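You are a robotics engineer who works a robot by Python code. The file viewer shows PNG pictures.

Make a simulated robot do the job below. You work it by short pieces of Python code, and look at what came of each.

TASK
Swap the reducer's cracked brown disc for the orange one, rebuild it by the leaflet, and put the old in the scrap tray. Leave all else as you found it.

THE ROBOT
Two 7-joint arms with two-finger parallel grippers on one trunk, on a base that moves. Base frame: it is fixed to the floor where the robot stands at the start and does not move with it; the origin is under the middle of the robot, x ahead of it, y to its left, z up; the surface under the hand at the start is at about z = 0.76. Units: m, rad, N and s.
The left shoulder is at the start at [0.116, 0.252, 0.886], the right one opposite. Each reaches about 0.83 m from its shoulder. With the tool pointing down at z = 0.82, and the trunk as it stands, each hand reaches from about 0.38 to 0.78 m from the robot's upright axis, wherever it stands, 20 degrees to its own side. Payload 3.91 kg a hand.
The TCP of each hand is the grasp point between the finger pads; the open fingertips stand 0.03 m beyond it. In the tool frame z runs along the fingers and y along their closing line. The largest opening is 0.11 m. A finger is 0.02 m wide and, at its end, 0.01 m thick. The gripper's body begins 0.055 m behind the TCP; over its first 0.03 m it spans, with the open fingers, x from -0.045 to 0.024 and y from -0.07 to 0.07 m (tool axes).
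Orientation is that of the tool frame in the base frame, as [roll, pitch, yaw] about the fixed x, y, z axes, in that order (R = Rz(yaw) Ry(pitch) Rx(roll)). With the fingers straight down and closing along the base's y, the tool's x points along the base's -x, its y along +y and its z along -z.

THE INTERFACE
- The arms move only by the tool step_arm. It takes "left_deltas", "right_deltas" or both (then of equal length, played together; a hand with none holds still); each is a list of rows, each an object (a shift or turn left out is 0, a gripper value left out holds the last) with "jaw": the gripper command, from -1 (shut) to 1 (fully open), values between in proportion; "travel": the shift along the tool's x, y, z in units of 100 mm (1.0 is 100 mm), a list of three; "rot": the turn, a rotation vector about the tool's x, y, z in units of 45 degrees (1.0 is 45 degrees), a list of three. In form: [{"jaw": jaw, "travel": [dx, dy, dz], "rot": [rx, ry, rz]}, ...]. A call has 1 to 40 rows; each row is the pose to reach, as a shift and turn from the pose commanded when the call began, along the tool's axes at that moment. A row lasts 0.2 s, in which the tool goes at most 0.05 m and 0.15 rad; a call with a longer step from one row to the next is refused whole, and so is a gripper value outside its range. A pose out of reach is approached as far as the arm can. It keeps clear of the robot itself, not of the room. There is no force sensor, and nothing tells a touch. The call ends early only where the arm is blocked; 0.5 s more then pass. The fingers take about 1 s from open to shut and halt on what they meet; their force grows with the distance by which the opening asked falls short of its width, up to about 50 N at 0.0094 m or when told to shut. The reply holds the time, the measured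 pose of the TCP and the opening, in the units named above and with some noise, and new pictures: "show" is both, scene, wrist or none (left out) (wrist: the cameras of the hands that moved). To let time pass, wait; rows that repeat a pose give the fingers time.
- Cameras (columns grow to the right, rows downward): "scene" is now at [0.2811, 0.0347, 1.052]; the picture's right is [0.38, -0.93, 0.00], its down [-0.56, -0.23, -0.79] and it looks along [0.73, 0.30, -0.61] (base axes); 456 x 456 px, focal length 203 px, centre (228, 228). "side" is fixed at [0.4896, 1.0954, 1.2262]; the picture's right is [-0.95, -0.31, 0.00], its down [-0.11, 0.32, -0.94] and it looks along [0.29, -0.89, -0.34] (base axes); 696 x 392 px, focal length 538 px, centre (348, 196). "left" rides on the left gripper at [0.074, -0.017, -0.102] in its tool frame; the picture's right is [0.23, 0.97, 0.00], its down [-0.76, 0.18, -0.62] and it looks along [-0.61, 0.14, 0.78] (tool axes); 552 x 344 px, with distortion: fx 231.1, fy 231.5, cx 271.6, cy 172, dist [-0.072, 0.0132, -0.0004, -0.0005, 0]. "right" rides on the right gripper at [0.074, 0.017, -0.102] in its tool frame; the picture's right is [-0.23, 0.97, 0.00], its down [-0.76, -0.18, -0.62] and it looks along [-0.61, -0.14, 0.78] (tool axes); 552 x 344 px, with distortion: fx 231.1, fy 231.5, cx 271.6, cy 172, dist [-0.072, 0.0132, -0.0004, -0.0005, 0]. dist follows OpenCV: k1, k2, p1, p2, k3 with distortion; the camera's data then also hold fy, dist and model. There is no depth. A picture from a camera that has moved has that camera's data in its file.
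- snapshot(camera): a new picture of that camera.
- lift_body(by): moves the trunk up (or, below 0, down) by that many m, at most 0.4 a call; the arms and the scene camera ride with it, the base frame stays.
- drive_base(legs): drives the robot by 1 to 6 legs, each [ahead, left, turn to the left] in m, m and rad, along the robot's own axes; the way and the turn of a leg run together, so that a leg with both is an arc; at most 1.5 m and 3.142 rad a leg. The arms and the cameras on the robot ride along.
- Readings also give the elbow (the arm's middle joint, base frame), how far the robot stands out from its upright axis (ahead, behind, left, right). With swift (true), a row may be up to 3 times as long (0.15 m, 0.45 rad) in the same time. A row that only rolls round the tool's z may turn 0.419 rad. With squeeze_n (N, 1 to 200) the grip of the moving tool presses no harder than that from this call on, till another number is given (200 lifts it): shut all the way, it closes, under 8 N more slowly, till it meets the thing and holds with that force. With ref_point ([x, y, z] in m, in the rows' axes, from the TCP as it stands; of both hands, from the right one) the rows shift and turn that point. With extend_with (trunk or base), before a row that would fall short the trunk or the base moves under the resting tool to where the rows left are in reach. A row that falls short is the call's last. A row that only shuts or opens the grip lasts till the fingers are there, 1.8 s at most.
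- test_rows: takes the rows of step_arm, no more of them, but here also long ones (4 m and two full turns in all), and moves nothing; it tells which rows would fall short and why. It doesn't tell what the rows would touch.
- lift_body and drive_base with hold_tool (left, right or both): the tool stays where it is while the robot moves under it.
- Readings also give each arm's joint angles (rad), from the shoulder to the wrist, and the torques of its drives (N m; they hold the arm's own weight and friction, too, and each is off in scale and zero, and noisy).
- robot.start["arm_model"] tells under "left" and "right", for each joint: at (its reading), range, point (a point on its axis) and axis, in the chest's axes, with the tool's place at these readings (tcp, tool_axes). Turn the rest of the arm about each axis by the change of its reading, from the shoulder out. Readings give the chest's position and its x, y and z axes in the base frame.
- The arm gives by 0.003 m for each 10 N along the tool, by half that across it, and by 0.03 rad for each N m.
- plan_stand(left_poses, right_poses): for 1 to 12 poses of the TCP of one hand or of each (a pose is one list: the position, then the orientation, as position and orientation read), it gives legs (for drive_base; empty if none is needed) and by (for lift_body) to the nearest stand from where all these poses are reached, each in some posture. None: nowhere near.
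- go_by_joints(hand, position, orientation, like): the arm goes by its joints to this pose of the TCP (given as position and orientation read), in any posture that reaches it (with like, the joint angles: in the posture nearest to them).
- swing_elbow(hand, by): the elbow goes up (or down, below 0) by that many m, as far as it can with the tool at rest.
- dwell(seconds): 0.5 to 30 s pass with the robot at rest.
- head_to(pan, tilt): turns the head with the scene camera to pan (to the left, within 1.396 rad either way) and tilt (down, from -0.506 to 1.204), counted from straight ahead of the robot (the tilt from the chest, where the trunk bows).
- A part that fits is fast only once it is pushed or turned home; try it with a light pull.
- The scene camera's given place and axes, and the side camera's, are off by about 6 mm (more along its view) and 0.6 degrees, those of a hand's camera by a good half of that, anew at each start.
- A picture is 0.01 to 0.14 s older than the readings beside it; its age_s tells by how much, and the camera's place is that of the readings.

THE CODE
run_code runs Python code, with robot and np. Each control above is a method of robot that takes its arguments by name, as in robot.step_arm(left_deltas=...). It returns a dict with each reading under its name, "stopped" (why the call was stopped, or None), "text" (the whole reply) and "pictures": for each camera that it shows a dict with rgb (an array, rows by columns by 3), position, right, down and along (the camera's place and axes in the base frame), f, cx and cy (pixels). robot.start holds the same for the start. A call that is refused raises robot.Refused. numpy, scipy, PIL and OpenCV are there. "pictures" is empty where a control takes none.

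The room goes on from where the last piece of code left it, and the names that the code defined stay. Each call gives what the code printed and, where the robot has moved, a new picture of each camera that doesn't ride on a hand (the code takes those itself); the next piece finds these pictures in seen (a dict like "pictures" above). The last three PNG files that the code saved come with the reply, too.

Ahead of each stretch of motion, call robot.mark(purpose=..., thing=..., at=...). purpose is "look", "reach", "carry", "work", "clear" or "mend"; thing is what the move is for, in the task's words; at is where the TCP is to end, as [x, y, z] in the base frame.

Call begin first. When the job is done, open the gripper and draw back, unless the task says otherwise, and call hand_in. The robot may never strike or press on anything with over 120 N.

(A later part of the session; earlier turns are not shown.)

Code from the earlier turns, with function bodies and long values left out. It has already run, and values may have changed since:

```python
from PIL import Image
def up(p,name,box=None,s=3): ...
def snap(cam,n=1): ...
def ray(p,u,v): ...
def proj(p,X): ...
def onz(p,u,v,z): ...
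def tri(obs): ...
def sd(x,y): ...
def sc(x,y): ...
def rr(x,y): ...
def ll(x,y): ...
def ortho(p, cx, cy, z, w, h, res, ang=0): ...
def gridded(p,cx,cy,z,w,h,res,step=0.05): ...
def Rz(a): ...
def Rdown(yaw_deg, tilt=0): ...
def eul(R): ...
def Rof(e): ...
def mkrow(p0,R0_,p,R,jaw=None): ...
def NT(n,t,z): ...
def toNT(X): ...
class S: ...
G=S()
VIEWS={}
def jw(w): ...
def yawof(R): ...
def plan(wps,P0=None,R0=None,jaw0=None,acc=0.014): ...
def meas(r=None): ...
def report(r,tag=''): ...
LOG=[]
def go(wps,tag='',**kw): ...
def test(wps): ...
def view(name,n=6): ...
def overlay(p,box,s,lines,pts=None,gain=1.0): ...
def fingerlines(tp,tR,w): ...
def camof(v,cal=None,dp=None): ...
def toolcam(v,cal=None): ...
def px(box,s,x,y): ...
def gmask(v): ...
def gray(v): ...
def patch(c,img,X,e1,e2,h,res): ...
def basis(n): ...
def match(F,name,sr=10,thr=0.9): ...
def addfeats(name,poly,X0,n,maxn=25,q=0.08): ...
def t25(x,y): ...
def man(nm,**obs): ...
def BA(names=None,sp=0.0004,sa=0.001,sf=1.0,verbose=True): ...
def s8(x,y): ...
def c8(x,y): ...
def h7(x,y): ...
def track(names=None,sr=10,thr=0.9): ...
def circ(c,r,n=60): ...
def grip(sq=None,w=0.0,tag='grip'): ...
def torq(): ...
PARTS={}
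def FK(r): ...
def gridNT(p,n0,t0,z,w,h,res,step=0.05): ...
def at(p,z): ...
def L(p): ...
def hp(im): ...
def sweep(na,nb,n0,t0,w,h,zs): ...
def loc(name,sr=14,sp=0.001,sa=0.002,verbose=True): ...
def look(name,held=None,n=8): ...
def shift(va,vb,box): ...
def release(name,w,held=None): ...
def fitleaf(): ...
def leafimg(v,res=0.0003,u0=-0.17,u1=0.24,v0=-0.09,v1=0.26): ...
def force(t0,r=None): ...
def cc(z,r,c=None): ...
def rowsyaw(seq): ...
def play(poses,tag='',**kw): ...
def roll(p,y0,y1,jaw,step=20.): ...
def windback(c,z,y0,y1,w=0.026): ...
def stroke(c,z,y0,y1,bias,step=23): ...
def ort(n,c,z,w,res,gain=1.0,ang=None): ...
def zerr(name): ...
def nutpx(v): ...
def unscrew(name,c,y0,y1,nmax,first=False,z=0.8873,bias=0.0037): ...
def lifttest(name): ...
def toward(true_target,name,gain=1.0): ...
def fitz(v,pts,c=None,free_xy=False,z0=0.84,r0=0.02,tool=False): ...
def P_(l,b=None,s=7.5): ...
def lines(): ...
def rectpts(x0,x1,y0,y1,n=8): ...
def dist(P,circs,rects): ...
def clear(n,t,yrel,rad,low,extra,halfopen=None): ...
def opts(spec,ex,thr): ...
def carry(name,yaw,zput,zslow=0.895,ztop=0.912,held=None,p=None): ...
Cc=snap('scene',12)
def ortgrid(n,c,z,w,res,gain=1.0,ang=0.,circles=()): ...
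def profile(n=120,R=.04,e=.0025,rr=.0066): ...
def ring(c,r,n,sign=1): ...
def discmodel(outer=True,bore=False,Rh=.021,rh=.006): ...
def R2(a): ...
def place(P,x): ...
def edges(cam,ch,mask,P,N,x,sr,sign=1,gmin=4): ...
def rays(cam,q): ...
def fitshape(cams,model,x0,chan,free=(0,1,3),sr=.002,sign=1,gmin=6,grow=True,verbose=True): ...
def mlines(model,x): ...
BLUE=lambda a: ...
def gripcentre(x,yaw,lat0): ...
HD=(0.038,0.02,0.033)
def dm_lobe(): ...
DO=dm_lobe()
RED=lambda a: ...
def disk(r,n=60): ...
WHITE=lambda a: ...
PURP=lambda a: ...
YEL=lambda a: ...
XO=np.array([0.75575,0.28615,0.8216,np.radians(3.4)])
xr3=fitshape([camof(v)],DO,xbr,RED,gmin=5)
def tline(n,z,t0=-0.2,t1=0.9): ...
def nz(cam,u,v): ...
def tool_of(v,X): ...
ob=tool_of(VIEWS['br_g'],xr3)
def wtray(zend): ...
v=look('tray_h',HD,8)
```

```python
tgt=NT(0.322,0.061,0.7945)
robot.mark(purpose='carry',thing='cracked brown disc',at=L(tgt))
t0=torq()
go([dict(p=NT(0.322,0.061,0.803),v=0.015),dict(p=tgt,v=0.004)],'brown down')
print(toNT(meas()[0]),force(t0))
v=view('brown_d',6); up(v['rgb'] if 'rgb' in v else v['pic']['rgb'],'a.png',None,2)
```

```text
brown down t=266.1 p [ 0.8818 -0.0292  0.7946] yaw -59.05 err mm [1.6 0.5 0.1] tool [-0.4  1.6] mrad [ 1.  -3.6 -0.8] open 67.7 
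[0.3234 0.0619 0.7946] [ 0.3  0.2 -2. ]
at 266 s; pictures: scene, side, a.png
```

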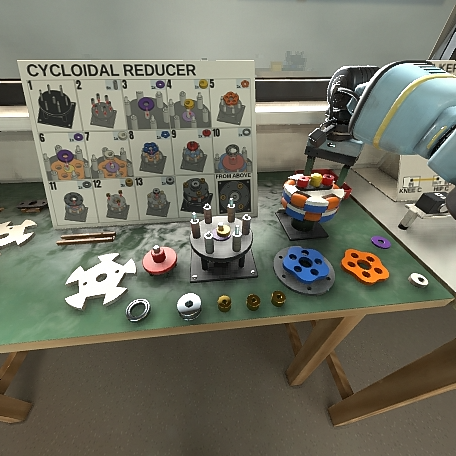

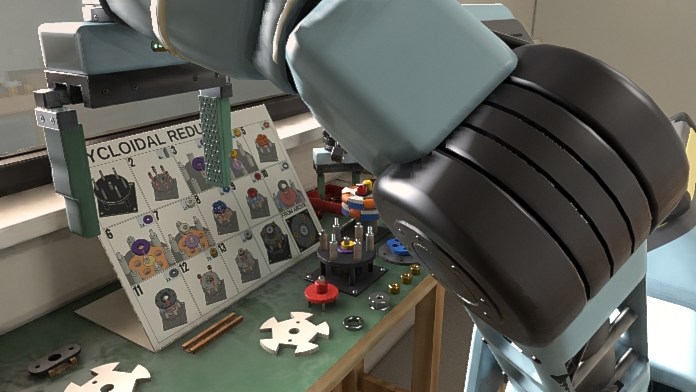

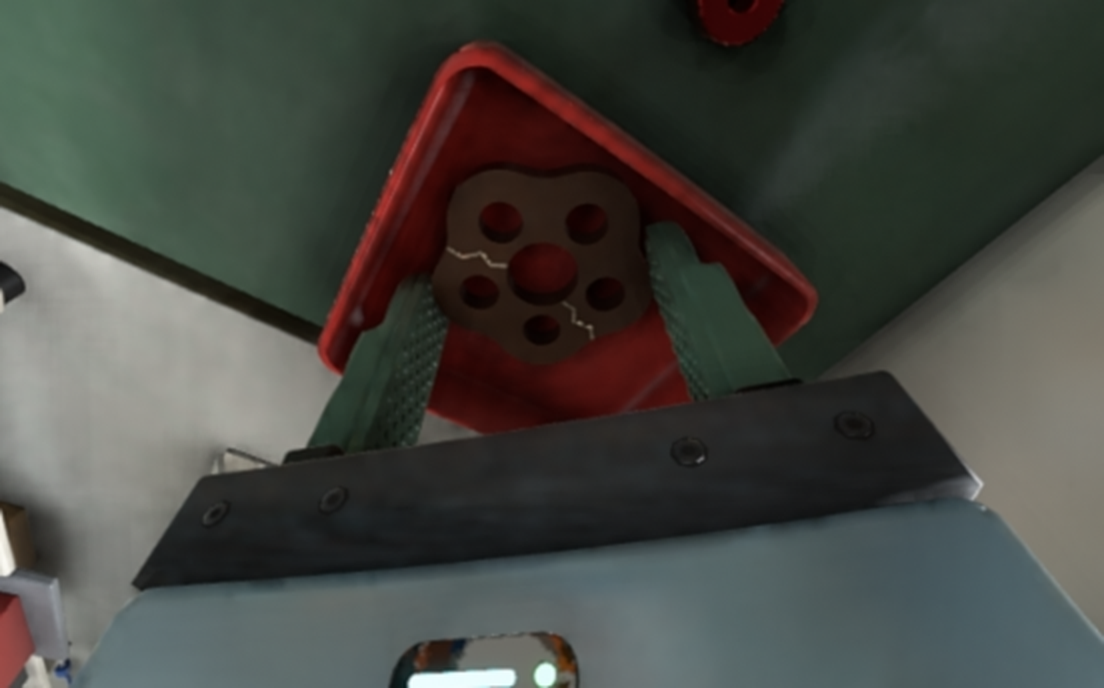

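```python
tgt=NT(0.322,0.061,0.7928)
go([dict(p=tgt,v=0.002)],'brown down');print(force(t0))
PARTS['brown']['put']=(G.P.copy(),G.R.copy())
robot.mark(purpose='clear',thing='cracked brown disc',at=L(NT(0.322,0.061,0.85)))
grip(None,0.075,'release');v=view('brown_r',6)
print(shift(VIEWS['brown_d'],v,(235,95,305,170)))
ORG=lambda a:a[...,0]-a[...,2]
for n in ['cam_r','cover_r','blue_d','spacer_r','blue_r']:
    c=camof(VIEWS[n]);print(n,np.round(proj(c,np.array([NT(0.072,0.10,0.768)])),0))
ims=[gridNT(camof(VIEWS[n]),0.072,0.10,0.768,0.16,0.16,0.0004,0.02) for n in ['cam_r','cover_r','blue_r']]
Image.fromarray(np.hstack(ims)).save('a.png');up(v,'b.png',None,2)
```

```text
brown down t=266.5 p [ 0.8816 -0.0292  0.7946] yaw -59.05 err mm [1.4 0.5 1.8] tool [-0.3  1.5] mrad [ 1.  -3.6 -0.8] open 67.7 
[-1.  -0.1 -6.9]
release t=267.5 p [ 0.8801 -0.0295  0.7938] yaw -58.99 err mm [-0.1  0.2  1. ] tool [0.2 0. ] mrad [1.1 0.2 0.2] open 74.5 
(-0.5, 0.625, 0.97)
cam_r [[382. 160.]]
cover_r [[137. 184.]]
blue_d [[135. 172.]]
spacer_r [[321. -13.]]
blue_r [[132. 173.]]
at 268 s; pictures: scene, side, a.png, b.png
```

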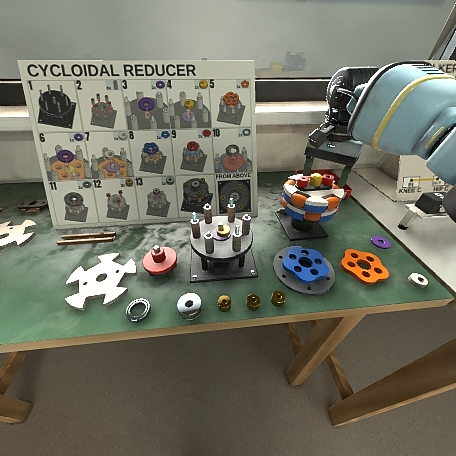

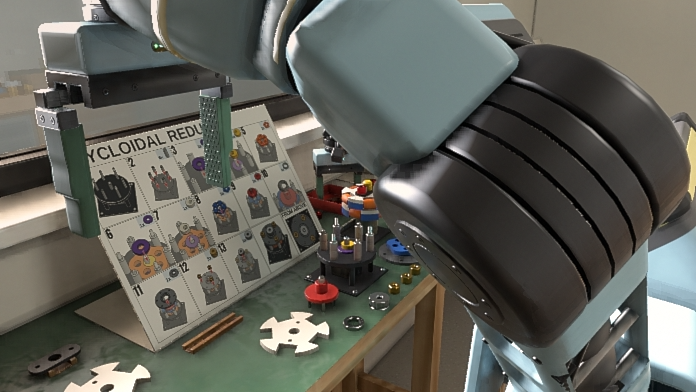

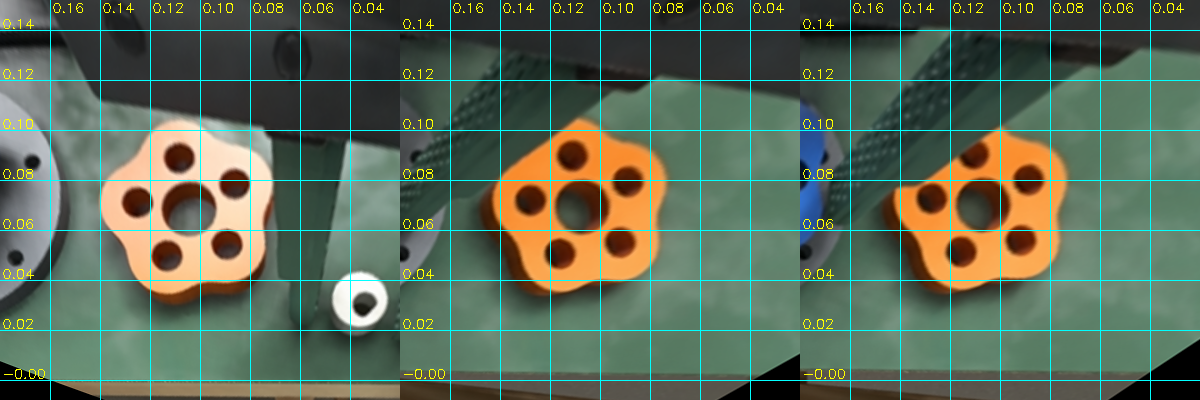

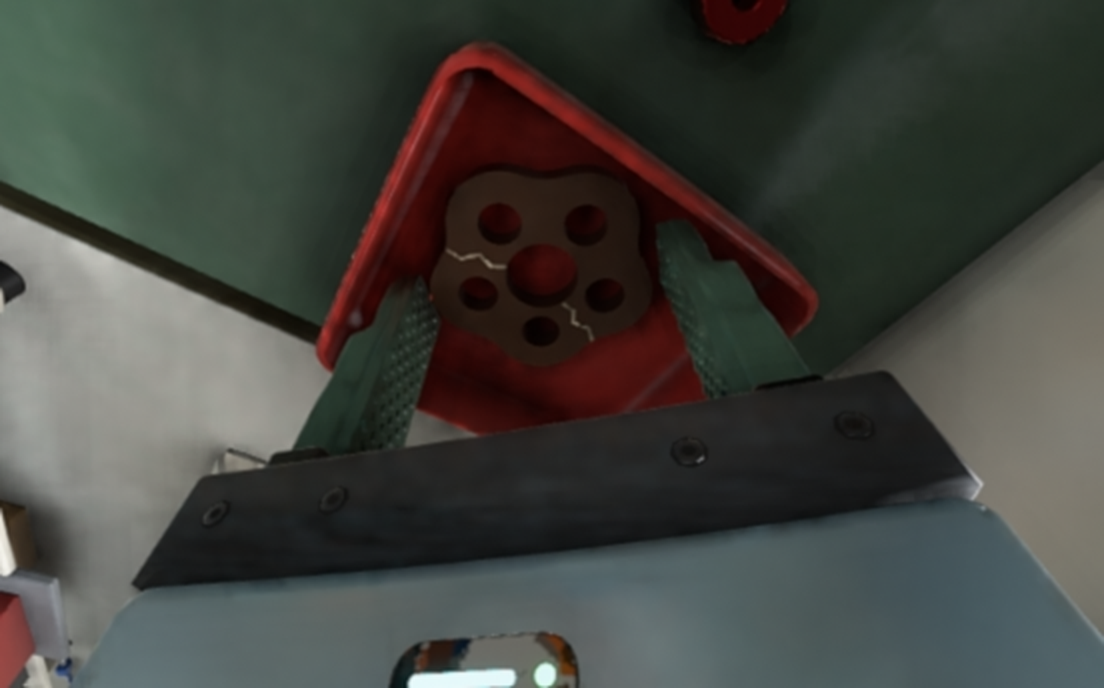

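```python
ORG=lambda a:a[...,0]
x0=np.r_[NT(0.070,0.106,0.7678),np.radians(12.5-14)]
for n in ['cam_r','cover_r']:
    xo=fitshape([camof(VIEWS[n])],DO,x0,ORG,sr=.003);print(toNT(xo[:3]))
xo=fitshape([camof(VIEWS[n]) for n in ['cam_r','cover_r']],DO,x0,ORG,sr=.003,free=(0,1,2,3));print(toNT(xo[:3]))
xo=fitshape([camof(VIEWS['cam_r'])],DO,x0,ORG,sr=.003)
print('brown in hand', np.degrees(XO[3])-17.5, tool_of(VIEWS['br_g'],XO))
yo=np.degrees(xo[3])+14.1
xx=xo.copy();xx[3]+=np.radians(36)
gc,wd=gripcentre(xx,yo,xo);print(yo,gc,wd,toNT(np.r_[gc,0]))
Image.fromarray(overlay(camof(VIEWS['cam_r']),(320,100,470,220),6,mlines(DO,xo))).save('a.png')
W=[dict(p=NT(0.322,0.061,0.85),v=0.02,r=0.02),dict(p=NT(0.255,0.072,0.922),r=0.03),dict(p=NT(0.10,0.095,0.922),yaw=-5,r=0.03),dict(p=np.r_[gc,0.822],yaw=yo,w=0.078),dict(p=np.r_[gc,0.791])]
test(W)
```

```text
fit xyz [0.645  0.0738 0.7678] ang -3.20 grow [-0.07 -0.23] n [167] med 0.15
[0.0688 0.1046 0.7678]
fit xyz [0.6464 0.0761 0.7678] ang -3.36 grow [-0.09 -0.13] n [166] med 0.13
[0.0696 0.1071 0.7678]
fit xyz [0.6467 0.0741 0.7659] ang -3.15 grow [-0.13  0.24] n [170, 168] med 0.15
[0.0703 0.1052 0.7659]
fit xyz [0.645  0.0738 0.7678] ang -3.20 grow [-0.07 -0.23] n [167] med 0.15
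brown in hand -14.1 [0.0032 0.0009 0.0232]
10.899603856922912 [0.6453 0.0724] 0.06880834918240045 [0.0694 0.1033 0.    ]
18 every row is in reach
at 268 s; pictures: scene, side, a.png
```

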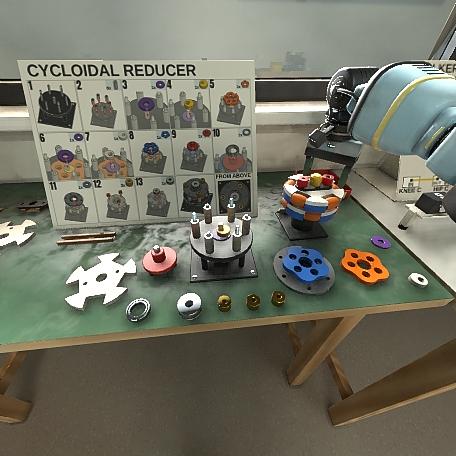

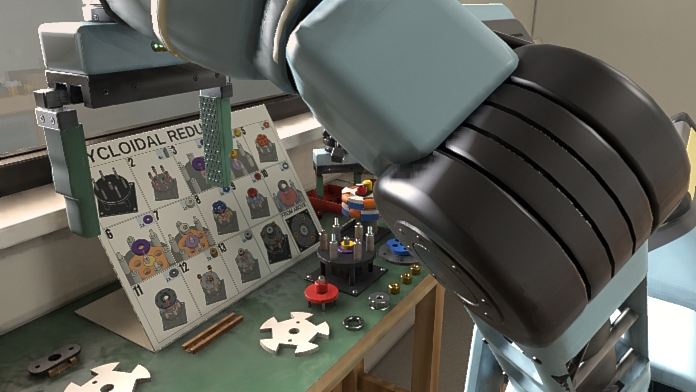

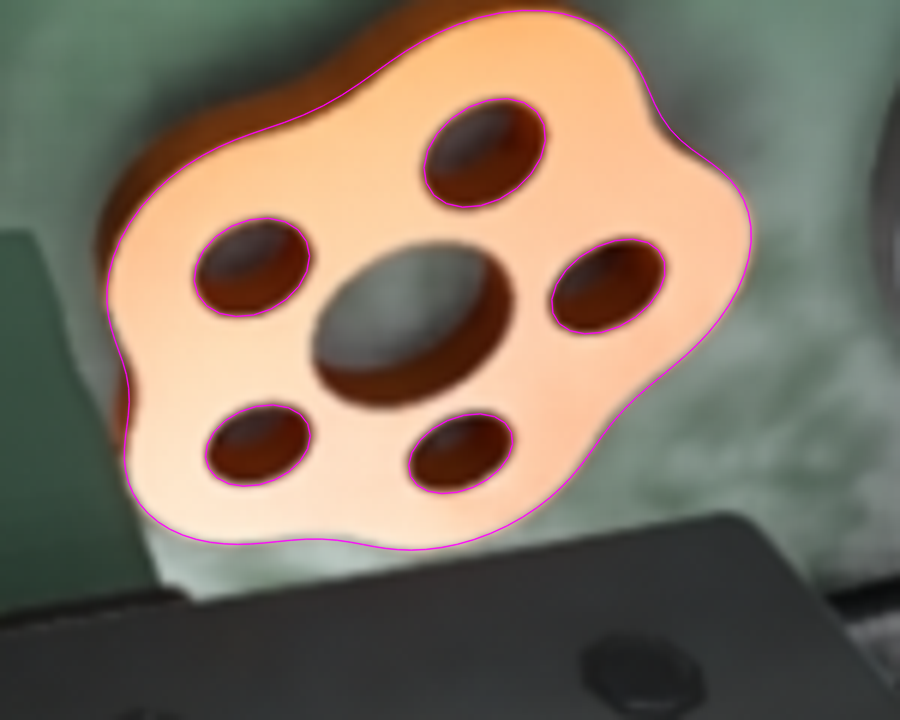

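```python
for n in ['br_h','br_o','br_g','br_p']:
    c=camof(VIEWS[n]);print(n,c['tp2'],yawof(c['tR2']),VIEWS[n]['cmd'][0],tool_of(VIEWS[n],XO))
print(XO)
hd=lambda y:np.array([np.cos(np.radians(y)),np.sin(np.radians(y))])
xo0=np.array([0.6457,0.0745,0.7678,np.radians(-3.25)]);yo=10.85
xx=xo0.copy();xx[3]+=np.radians(36)
gc,wd=gripcentre(xx,yo,xo0[:2]+0.0014*hd(yo));print(gc,wd)
PARTS['orange']=dict(label='orange disc')
robot.mark(purpose='reach',thing='orange disc',at=L(np.r_[gc,0.791]))
W=[dict(p=NT(0.322,0.061,0.85),v=0.02,r=0.02),dict(p=NT(0.255,0.072,0.922),r=0.03),dict(p=NT(0.10,0.095,0.922),yaw=-5,r=0.03),dict(p=np.r_[gc,0.84],yaw=yo,w=0.078,r=0.01),dict(p=np.r_[gc,0.812],v=0.015)]
go(W,'to orange')
v=look('or_h')
xo=fitshape([camof(v)],DO,xo0,ORG,sr=.003);print(tool_of(v,xo))
Image.fromarray(overlay(camof(v),(150,20,400,220),4,mlines(DO,xo))).save('a.png')
```

```text
br_h [0.7568 0.285  0.8774] 17.180203460609455 [0.7576 0.2849 0.878 ] [0.0006 0.0014 0.0558]
br_o [0.7566 0.2855 0.8453] 17.15791819770456 [0.7583 0.2852 0.8454] [0.0006 0.0009 0.0237]
br_g [0.7591 0.2863 0.8447] 17.588411774767675 [0.7592 0.2852 0.8451] [0.0032 0.0009 0.0232]
br_p [0.7591 0.2853 0.8554] 17.60164534844787 [0.7592 0.2852 0.8561] [0.0029 0.0018 0.0338]
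[0.7558 0.2862 0.8216 0.0593]
[0.6473 0.0733] 0.06882033099039844
to orange t=272.0 p [0.6471 0.0751 0.8112] yaw 10.86 err mm [-0.2  1.8 -0.8] tool [-0.1  1.8] mrad [-3.9  6.4  0.2] open 80.0 
few features 1
or_h loc [0.6471 0.0751 0.8112] yaw 10.86 true-cmd [-0.2  1.8 -0.8] rot [-3.9  6.4  0.2] FK-true [-1.2  0.4  1.7] n 1 med -1.00
fit xyz [0.6476 0.0742 0.7678] ang -7.35 grow [-0.48  0.65] n [30] med 0.91
[-0.0006 -0.0009  0.0434]
at 272 s; pictures: scene, side, a.png
```

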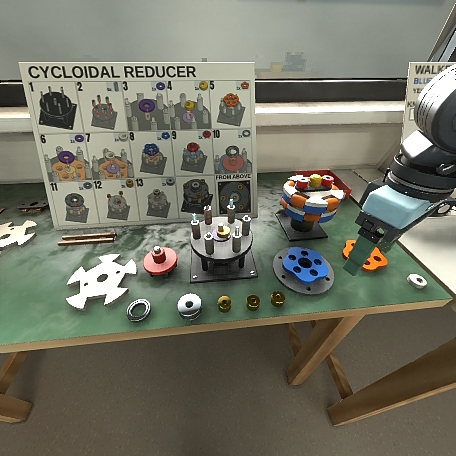

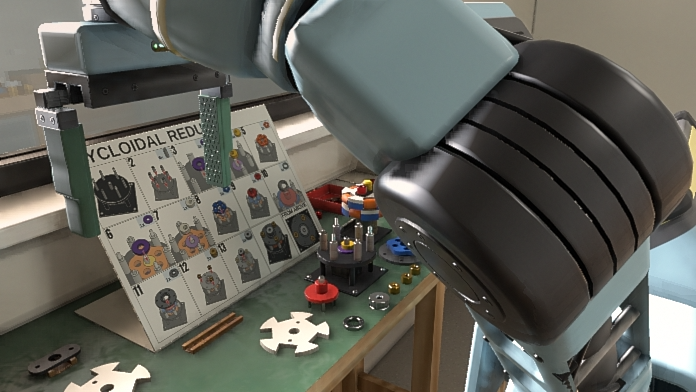

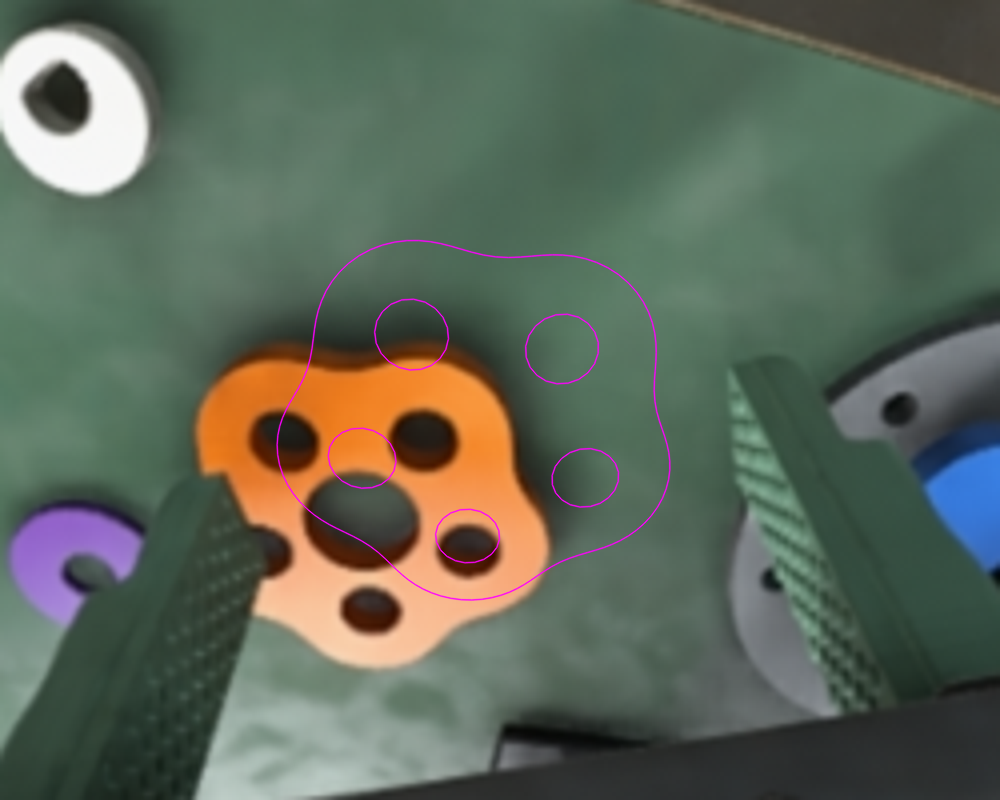

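```python
v2=view('tmp',6);C2=snap('scene',6)
c=camof(v2)
pts={'cam':[0.593,0.0164,0.768],'sp':[0.6783,-0.0067,0.764],'cov':[0.677,0.173,0.78],'or':xo0[:3]}
for k,p in pts.items():print(k,proj(c,np.array([p])))
print(G.last['text'])
print(Cc['position'],C2['position'],Cc['along'],C2['along'])
a=[gridNT(p,0.09,0.12,0.768,0.26,0.22,0.0005,0.02) for p in (Cc,C2,c)]
Image.fromarray(np.hstack(a)).save('a.png');up(v2,'b.png',None,2)
```

```text
cam [[164.7693  46.3702]]
sp [[170.2984 163.8726]]
cov [[403.9116 169.6237]]
or [[269.3229 125.9876]]
time_s: 272.0
left_position: [0.7443, 0.7784, 1.1042]
left_orientation: [-3.141, 0.001, 2.881]
left_opening: 0.1102
left_joint angles: [0.777, 2.412, 0.37, 1.379, 2.414, -2.005, 0.152]
left_joint torques: [6.58, 9.49, 4.59, -4.05, 0.0, 0.04, 0.0]
left_elbow: [0.4877, 0.8664, 1.144]
right_position: [0.6471, 0.0751, 0.8112]
right_orientation: [-3.139, -0.007, -2.952]
right_opening: 0.08
right_joint angles: [2.47, 0.969, -1.414, 2.023, -1.349, 1.796, -2.508]
right_joint torques: [16.13, -2.45, 7.54, 0.72, 0.07, 0.39, 0.19]
right_elbow: [0.4239, -0.123, 0.9284]
right joints allow a turn about the tool's z of: [5.585, -0.524]
trunk travel left (down, up): [-0.15, 0.364]
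robot x, y, heading: [0.2408, 0.4527, -0.261]
stands out: [0.54, 0.324, 0.541, 0.579]
chest position: [0.338, 0.4265, 0.9021]
chest axes: [[0.7195, -0.1921, -0.6674], [0.2579, 0.9662, 0.0], [0.6448, -0.1721, 0.7447]]
head pan, tilt: [-0.099, 0.702]
[0.5147 0.3699 1.0492] [0.5145 0.37   1.0497] [ 0.7152 -0.2689 -0.6452] [ 0.7152 -0.269  -0.6451]
at 272 s; pictures: a.png, b.png
```

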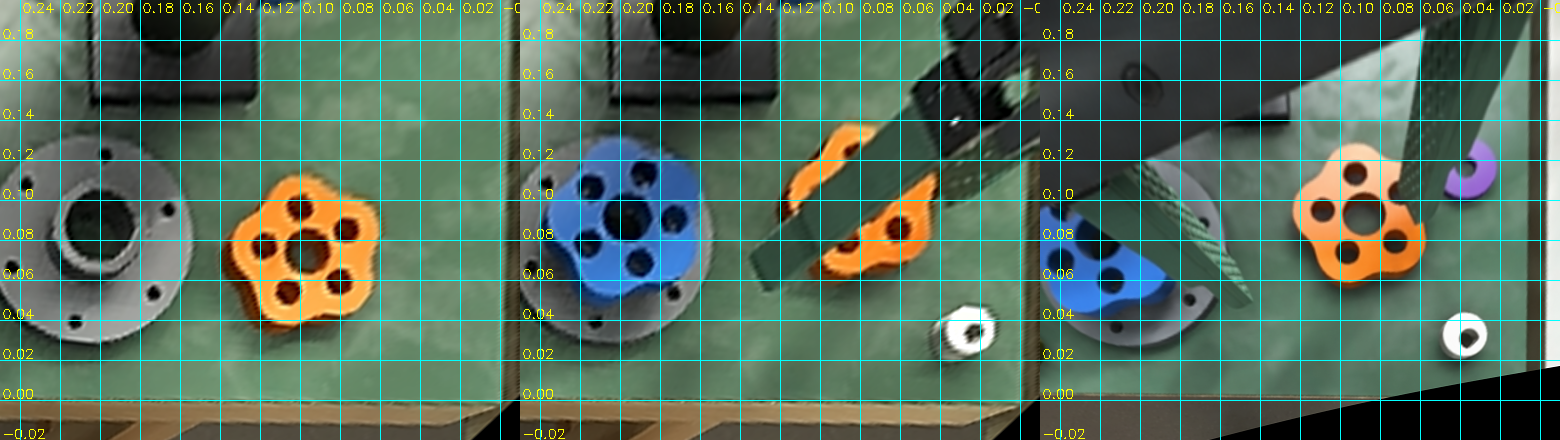

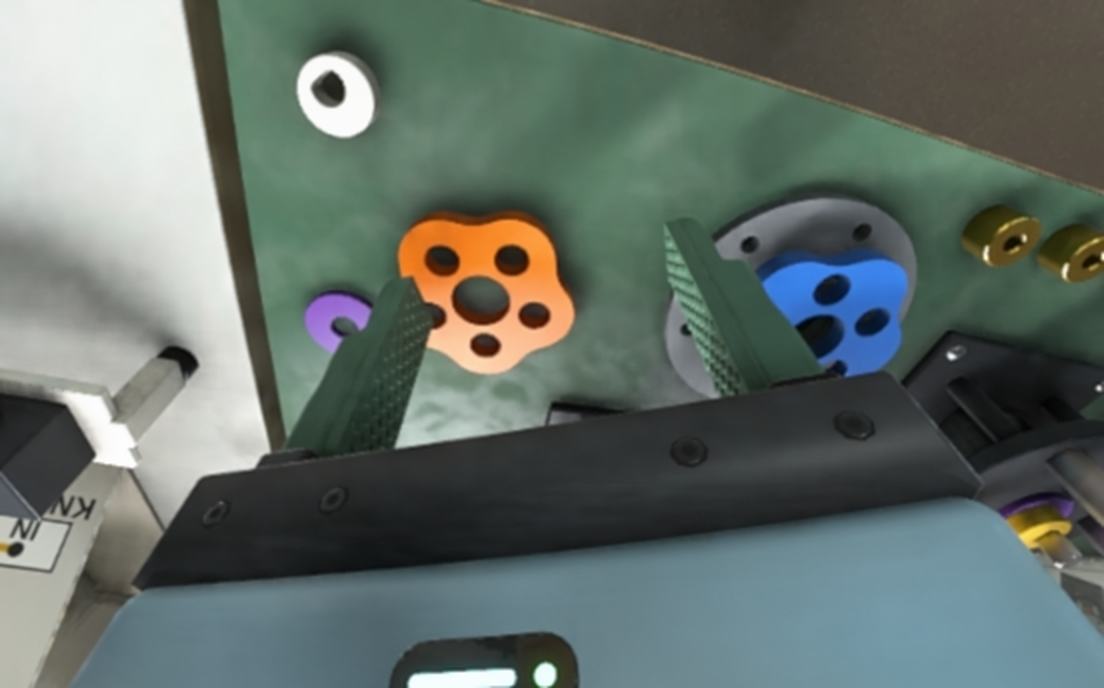

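```python
P0,R0,j0=G.P,G.R,G.jaw
G.P,G.R=PARTS['brown']['put'];G.jaw=jw(0.075)
ps=plan(W);G.P,G.R,G.jaw=P0,R0,j0
print(np.array([toNT(p) for p,R,j in ps]))
for e in LOG[-12:]:print(e[0],e[3]['time_s'],np.round(e[3]['right_joint angles'],2),e[3]['right_elbow'])
c=camof(VIEWS['tmp'])
xo=fitshape([c],DO,np.r_[NT(0.093,0.088,0.7678),np.radians(-3.2)],ORG,sr=.003);print(toNT(xo[:3]))
xs=fitshape([c],disk(0.016),np.r_[NT(0.114,0.036,0.7638),0],PURP,free=(0,1),sr=.003,grow=False);print(toNT(xs[:3]))
Image.fromarray(overlay(c,(140,80,320,210),5,mlines(DO,xo)+mlines(disk(0.016),xs))).save('a.png')
print(VIEWS['spacer_d']['tp'],VIEWS['spacer_r']['tp'],VIEWS['spacer_d']['cmd'][0],VIEWS['spacer_d']['open'],VIEWS['sp_g']['open'])
```

```text
[[0.322  0.061  0.8075]
 [0.322  0.061  0.8271]
 [0.3194 0.0614 0.8464]
 [0.306  0.0636 0.8671]
 [0.2809 0.0677 0.8941]
 [0.2515 0.0725 0.917 ]
 [0.2317 0.0755 0.9217]
 [0.2101 0.0787 0.922 ]
 [0.1883 0.0819 0.922 ]
 [0.1665 0.0851 0.922 ]
 [0.1448 0.0884 0.922 ]
 [0.1232 0.0916 0.9216]
 [0.1058 0.0946 0.9155]
 [0.0872 0.0993 0.8857]
 [0.0766 0.1028 0.8554]
 [0.0716 0.1045 0.8371]
 [0.0711 0.1047 0.8225]
 [0.0711 0.1047 0.812 ]]
spacer down 251.3 [ 2.51  1.04 -1.54  1.82 -1.42  1.74 -1.93] [0.4018, -0.1351, 0.9228]
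release 251.8 [ 2.51  1.04 -1.54  1.82 -1.42  1.74 -1.93] [0.4016, -0.1335, 0.9212]
over brown 255.3 [ 2.58  0.24 -1.39  1.48 -1.32  1.83 -2.41] [0.578, 0.0479, 0.9784]
down 256.7 [ 2.52  0.26 -1.42  1.53 -1.36  1.79 -2.39] [0.5829, 0.0416, 0.9612]
adj 257.3 [ 2.52  0.26 -1.42  1.52 -1.36  1.79 -2.4 ] [0.5829, 0.0444, 0.9627]
grip 258.7 [ 2.52  0.26 -1.42  1.52 -1.36  1.79 -2.4 ] [0.5829, 0.0444, 0.9627]
lift 260.0 [ 2.56  0.25 -1.43  1.51 -1.33  1.79 -2.41] [0.5813, 0.0443, 0.9701]
over tray 264.9 [ 2.51  0.28 -1.57  0.43 -1.54  1.78 -2.22] [0.5845, 0.0343, 0.9548]
brown down 266.1 [ 2.46  0.32 -1.57  0.51 -1.54  1.72 -2.18] [0.5798, 0.0215, 0.9359]
brown down 266.5 [ 2.46  0.32 -1.57  0.51 -1.54  1.72 -2.18] [0.5798, 0.0215, 0.9359]
release 267.5 [ 2.46  0.31 -1.57  0.5  -1.54  1.72 -2.19] [0.5808, 0.0254, 0.9338]
to orange 272.0 [ 2.47  0.97 -1.41  2.02 -1.35  1.8  -2.51] [0.4239, -0.123, 0.9284]
fit xyz [0.6649 0.0519 0.7678] ang -1.59 grow [-0.05 -0.3 ] n [172] med 0.15
[0.0933 0.0881 0.7678]
fit xyz [ 0.678  -0.0049  0.7638] ang 0.00 grow [-0.  0.] n [22] med 0.12
[0.1198 0.0362 0.7638]
[ 0.6785 -0.0065  0.79  ] [ 0.6782 -0.0068  0.7899] [ 0.6777 -0.007   0.79  ] 0.0311 0.0311
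at 272 s; pictures: a.png
```

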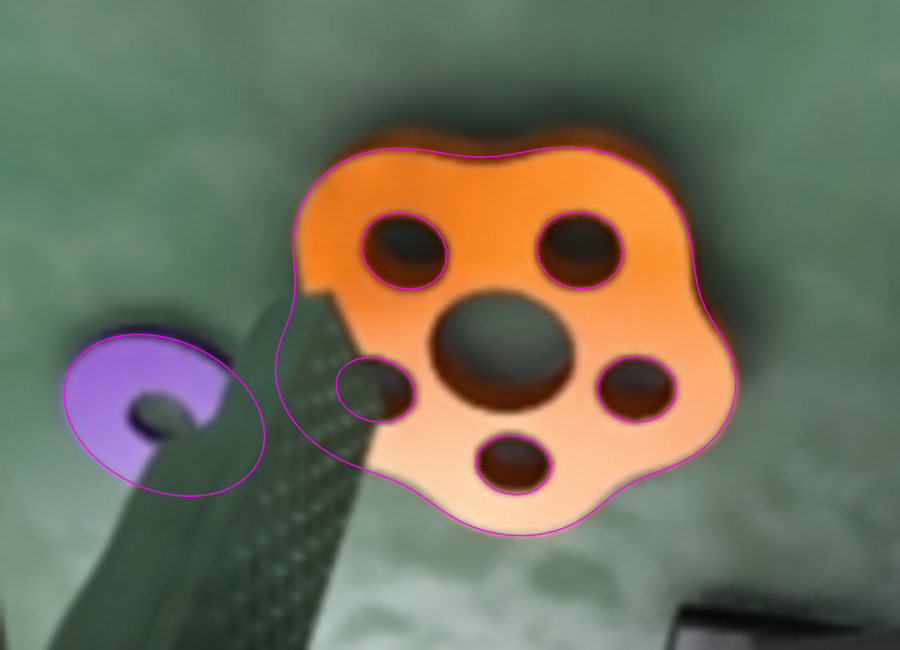

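```python
xo0=xo.copy();yo=np.degrees(xo0[3])+14.1
xx=xo0.copy();xx[3]+=np.radians(36)
gc,wd=gripcentre(xx,yo,xo0[:2]+0.0014*hd(yo));print(yo,gc,wd)
R=Rdown(yo);p=np.r_[gc,0.7945]
box=[np.array([p+R@np.array([x,y,z]) for x,y in [(-.045,-.07),(-.045,.07),(.024,.07),(.024,-.07),(-.045,-.07)]]) for z in(-.055,-.085)]
om=NT(0.187,0.163,0)
ln=[cc(z,0.055,om[:2]) for z in (0.83,0.85)]+box
S2=snap('side',4)
Image.fromarray(overlay(C2,(250,140,456,310),5,ln)).save('a.png')
Image.fromarray(overlay(S2,(300,150,440,290),6,ln)).save('b.png')
```

```text
12.508713753422684 [0.6666 0.0508] 0.06882033099039844
at 272 s; pictures: a.png, b.png
```

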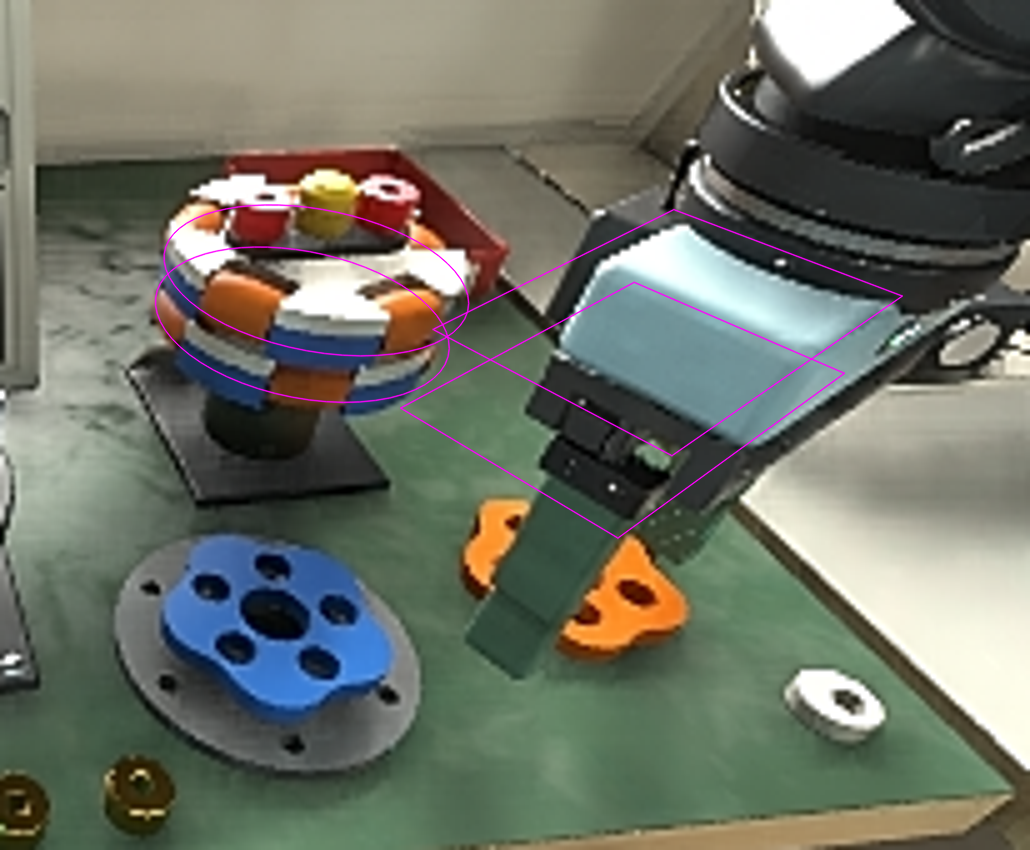

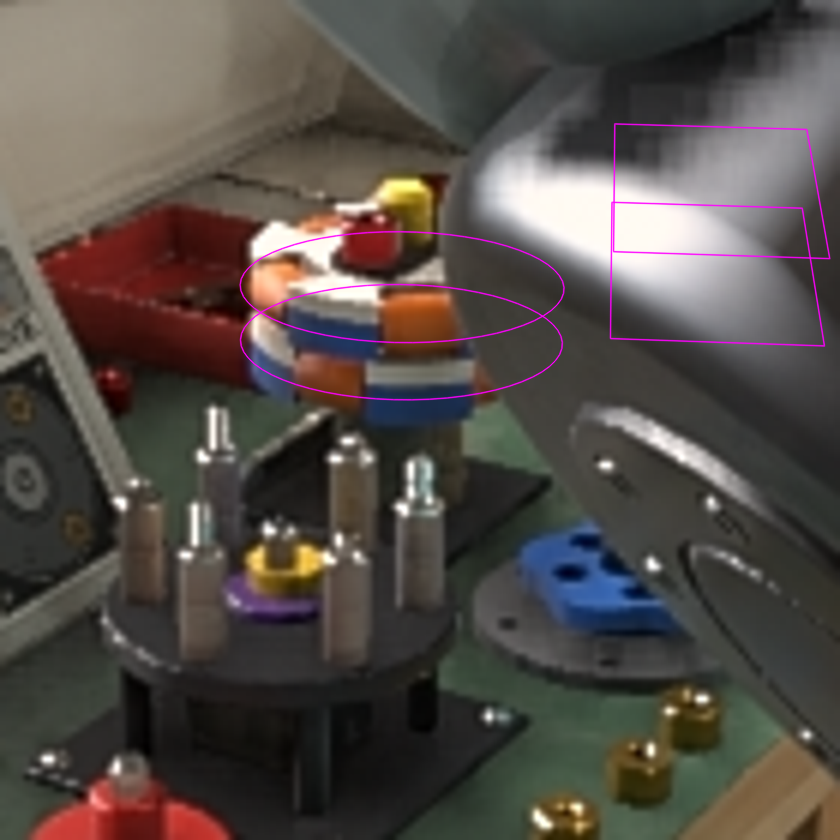

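```python
robot.mark(purpose='reach',thing='orange disc',at=L(np.r_[gc,0.7945]))
go([dict(p=np.r_[gc,0.810],yaw=yo,v=0.015,r=0.004),dict(p=np.r_[gc,0.804],v=0.006)],'over orange')
v=view('or_h2',8);c=camof(v)
xo=fitshape([c],DO,xo0,ORG,sr=.003);print(tool_of(v,xo),np.degrees(xo[3])-yawof(c['tR2']))
Image.fromarray(overlay(c,(160,60,380,210),5,mlines(DO,xo))).save('a.png')
```

```text
over orange t=273.1 p [0.6684 0.0509 0.8032] yaw 12.47 err mm [ 1.8  0.1 -0.8] tool [-1.8 -0.3] mrad [-0.1 -2.1 -0.7] open 80.0 
fit xyz [0.6659 0.0519 0.7678] ang -1.61 grow [-0.1  -0.32] n [220] med 0.19
[0.0023 0.0016 0.0354] -14.08054471602074
at 273 s; pictures: scene, side, a.png
```

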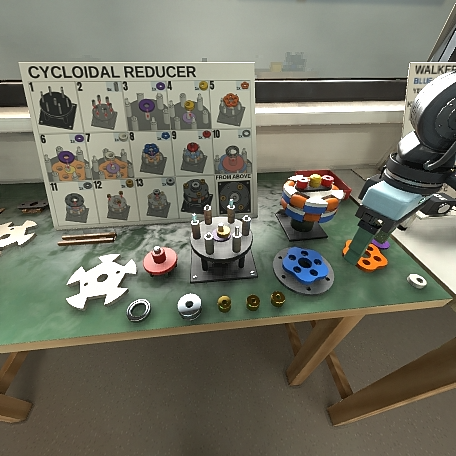

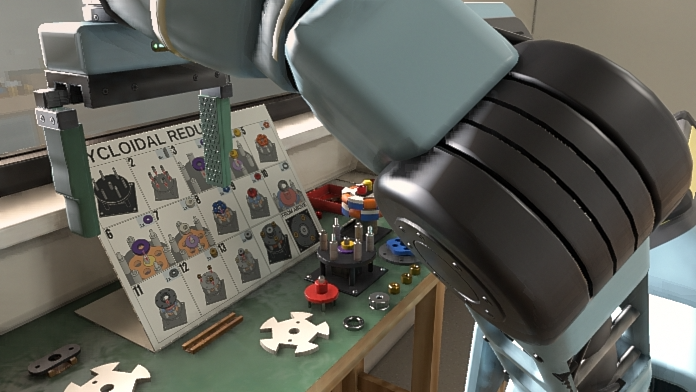

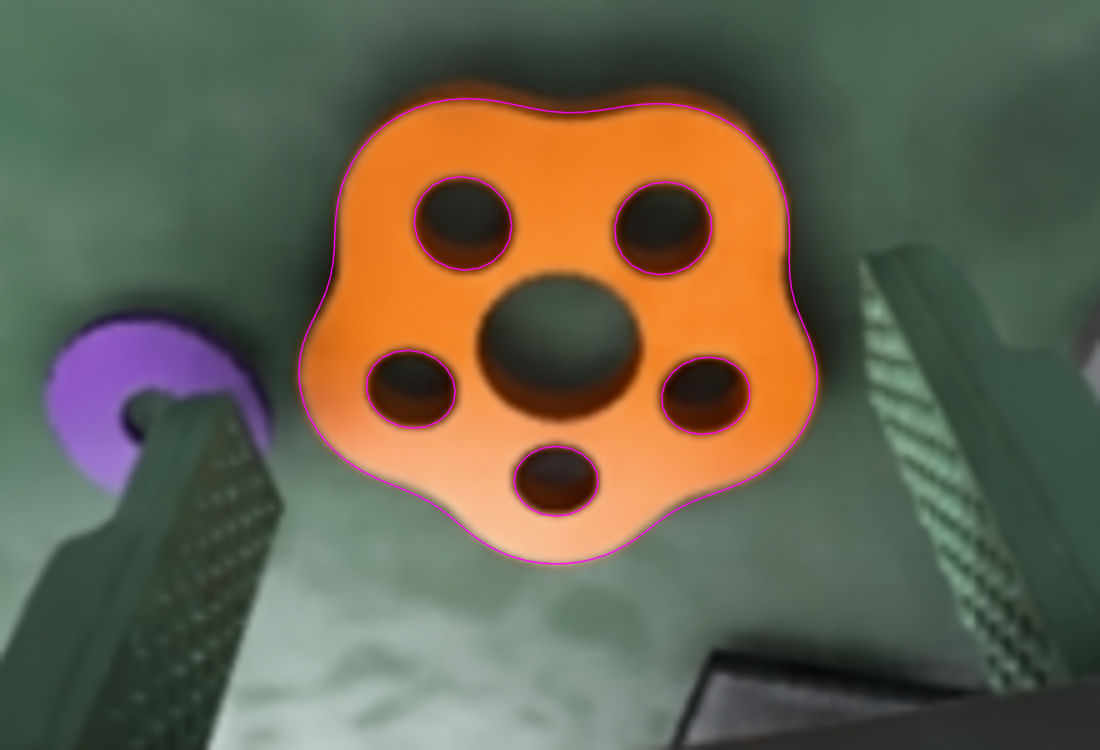

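```python
t0=torq()
go([dict(p=np.r_[gc-0.0005*hd(yo),0.7949],v=0.005)],'down');print(force(t0))
v=view('or_o',8);c=camof(v);xo=fitshape([c],DO,xo,ORG,sr=.003);print(tool_of(v,xo))
grip(20);v=view('or_g',8);c=camof(v);xg=fitshape([c],DO,xo,ORG,sr=.003);print(tool_of(v,xg),np.degrees(xg[3])-yawof(c['tR2']))
print('spacer shift',shift(VIEWS['or_o'],v,(155,120,185,150)))
Image.fromarray(overlay(c,(140,60,380,210),4,mlines(DO,xg))).save('a.png')
```

```text
down t=274.4 p [0.6664 0.0509 0.7944] yaw 12.47 err mm [ 0.3  0.2 -0.5] tool [-0.4  0.1] mrad [-2.1 -2.5 -0.7] open 82.8 
[ 0.2  0.8 -0.3]
fit xyz [0.6643 0.0511 0.7678] ang -1.70 grow [-0.14 -0.26] n [219] med 0.15
[0.002  0.0007 0.0266]
grip t=275.4 p [0.6664 0.0509 0.7944] yaw 12.47 err mm [ 0.3  0.2 -0.5] tool [-0.4  0.1] mrad [-2.1 -2.5 -0.7] open 67.6 
fit xyz [0.6641 0.0519 0.7678] ang -1.51 grow [-0.13 -0.31] n [186] med 0.17
[0.002  0.0016 0.0266] -13.973616271305737
spacer shift (0.0, 0.0, 0.99)
at 275 s; pictures: scene, side, a.png
```

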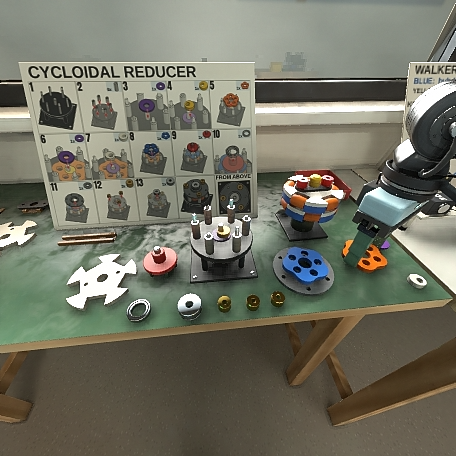

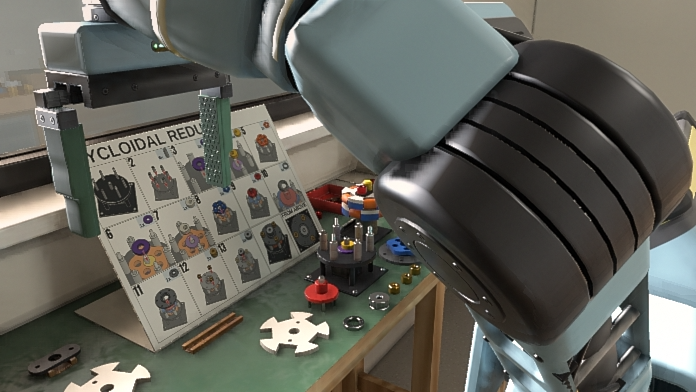

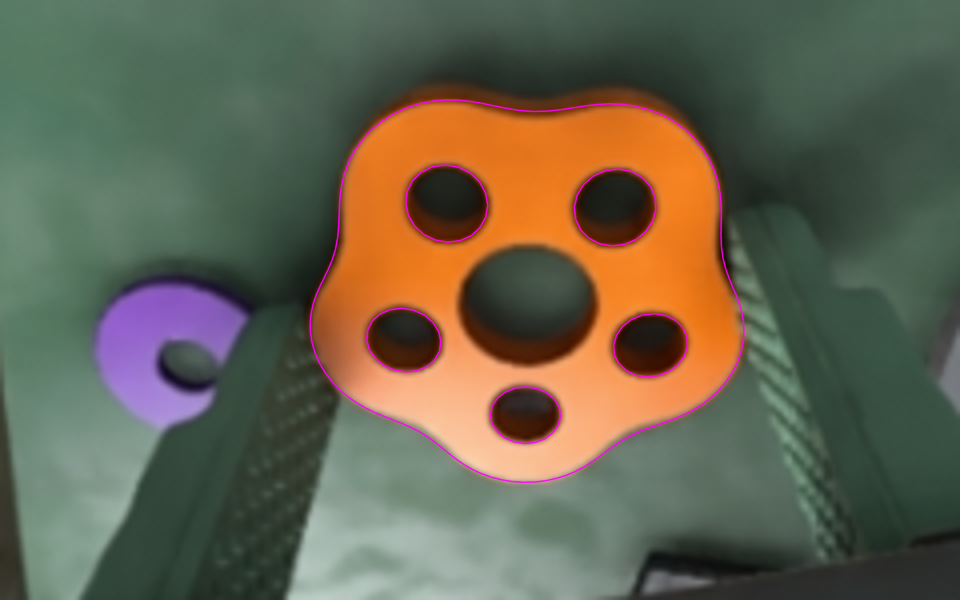

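```python
robot.mark(purpose='carry',thing='orange disc',at=[0.7575,0.2853,0.8482])
go([dict(p=at(G.P,0.812),v=0.008)],'lift')
v=view('or_p',8)
for b in [(245,95,265,118),(282,96,305,120),(232,133,252,155),(292,135,314,157),(260,155,283,173)]:print(shift(VIEWS['or_g'],v,b))
Image.fromarray(np.hstack([overlay(camof(VIEWS[n]),(190,60,350,200),4,[]) for n in('or_g','or_p')])).save('a.png')
```

```text
lift t=276.4 p [0.6651 0.0513 0.8115] yaw 12.47 err mm [-1.   0.6 -0.5] tool [0.8 0.8] mrad [-2.1 -2.5 -0.7] open 67.6 
(0.0, -0.125, 1.0)
(0.0, -0.125, 1.0)
(0.0, 0.25, 0.95)
(0.0, 0.125, 0.99)
(0.0, 0.25, 0.96)
at 276 s; pictures: scene, side, a.png
```

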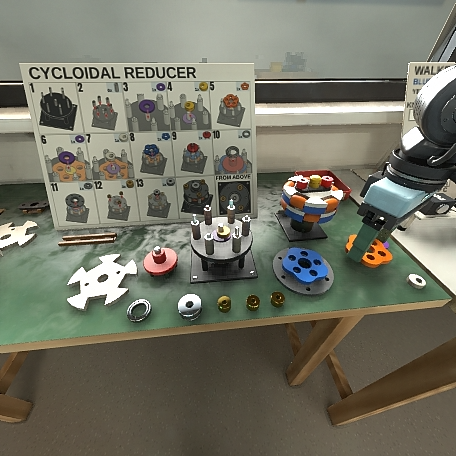

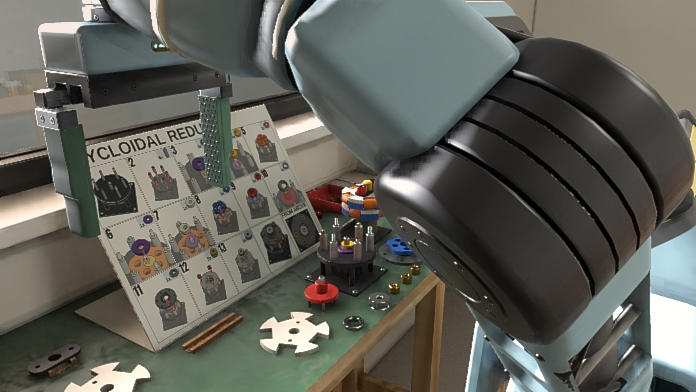

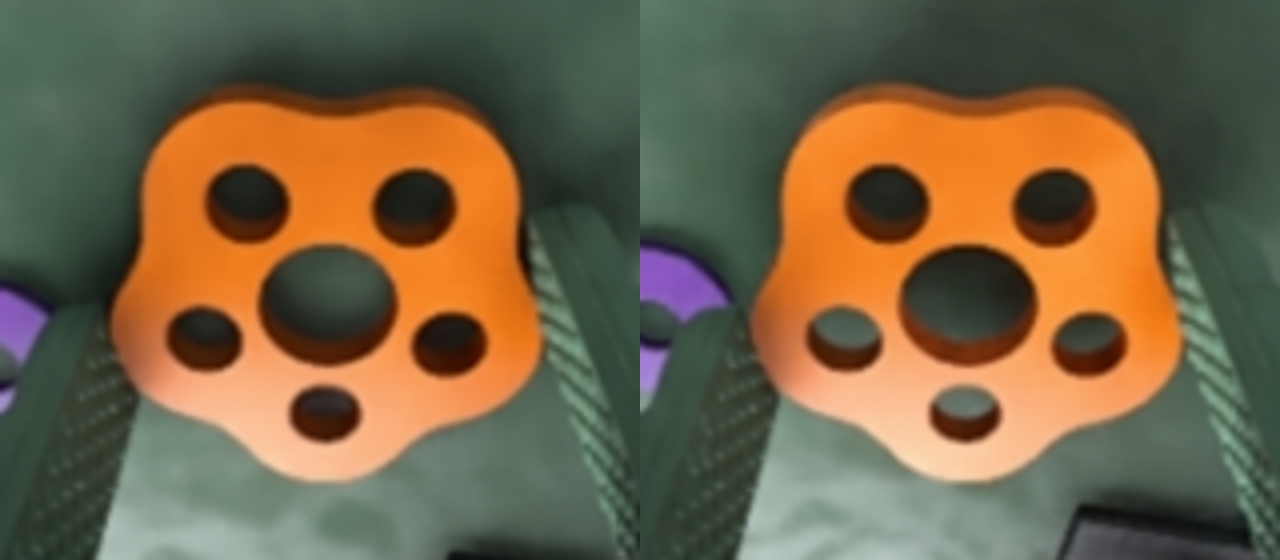

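```python
def inhand(name,model,chan,x0t,rel,free=(0,1,3),**kw):
    """fit held part in a level pseudo-world fixed to the tool (yaw 0, TCP at origin)"""
    v=dict(VIEWS[name]);v['tp']=np.zeros(3);v['tR']=Rdown(0);v['dp']=np.zeros(6);c=camof(v)
    x=fitshape([c],model,np.r_[Rdown(0)@np.array(x0t),np.radians(rel)],chan,free=free,**kw)
    return Rdown(0).T@x[:3],np.degrees(x[3]),c,x
for n,z in(('or_g',0.0266),('or_p',0.0266)):
    a=inhand(n,DO,ORG,[.002,.0016,z],-14);print(a[:2])
    a=inhand(n,DO,ORG,[.002,.0016,z],-14,free=(0,1,2,3),grow=False);print(a[:2])
OT=np.array([.0019,.0016,.0268]);OREL=-14.0
yo=np.degrees(XO[3])-OREL
pt=XO[:3]-Rdown(yo)@OT;print(pt,yo)
go([dict(p=at(G.P,0.915),v=0.03,r=0.03),dict(p=at(pt,0.915),yaw=yo,v=0.035,r=0.015),dict(p=at(pt,0.896),v=0.01)],'over reducer')
print(HD)
v=look('or_1',HD)
a=inhand('or_1',DO,ORG,OT,-14);print(a[:2])
up(v,'a.png',(170,30,370,220),5)
```

```text
fit xyz [-0.0021  0.0016 -0.0266] ang -14.00 grow [-0.13 -0.37] n [186] med 0.17
(array([0.0021, 0.0016, 0.0266]), np.float64(-14.001778711604256))
fit xyz [-0.0017  0.0015 -0.0273] ang -14.11 grow [-0. -0.] n [186] med 0.19
(array([0.0017, 0.0016, 0.0273]), np.float64(-14.107118893679841))
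fit xyz [-0.0021  0.0016 -0.0266] ang -14.04 grow [-0.14 -0.37] n [186] med 0.16
(array([0.0021, 0.0016, 0.0266]), np.float64(-14.03643481656226))
fit xyz [-0.0016  0.0016 -0.0274] ang -14.06 grow [-0. -0.] n [186] med 0.20
(array([0.0016, 0.0016, 0.0274]), np.float64(-14.063230956601611))
[0.758  0.2852 0.8484] 17.4
over reducer t=279.7 p [0.7571 0.2858 0.8939] yaw 17.45 err mm [-0.9  0.6 -2.1] tool [0.7 0.9] mrad [ 2.4 -2.4  0.9] open 67.6 
(0.038, 0.02, 0.033)
or_1 loc [0.7576 0.2863 0.8941] yaw 17.48 true-cmd [-0.4  1.1 -1.9] rot [ 2.6 -2.8  1.3] FK-true [-0.9  0.6 -1. ] n 24 med 0.10
fit xyz [-0.0019  0.0016 -0.0268] ang -14.05 grow [-0.16 -0.27] n [185] med 0.16
(array([0.0019, 0.0016, 0.0268]), np.float64(-14.052046649122472))
at 280 s; pictures: scene, side, a.png
```

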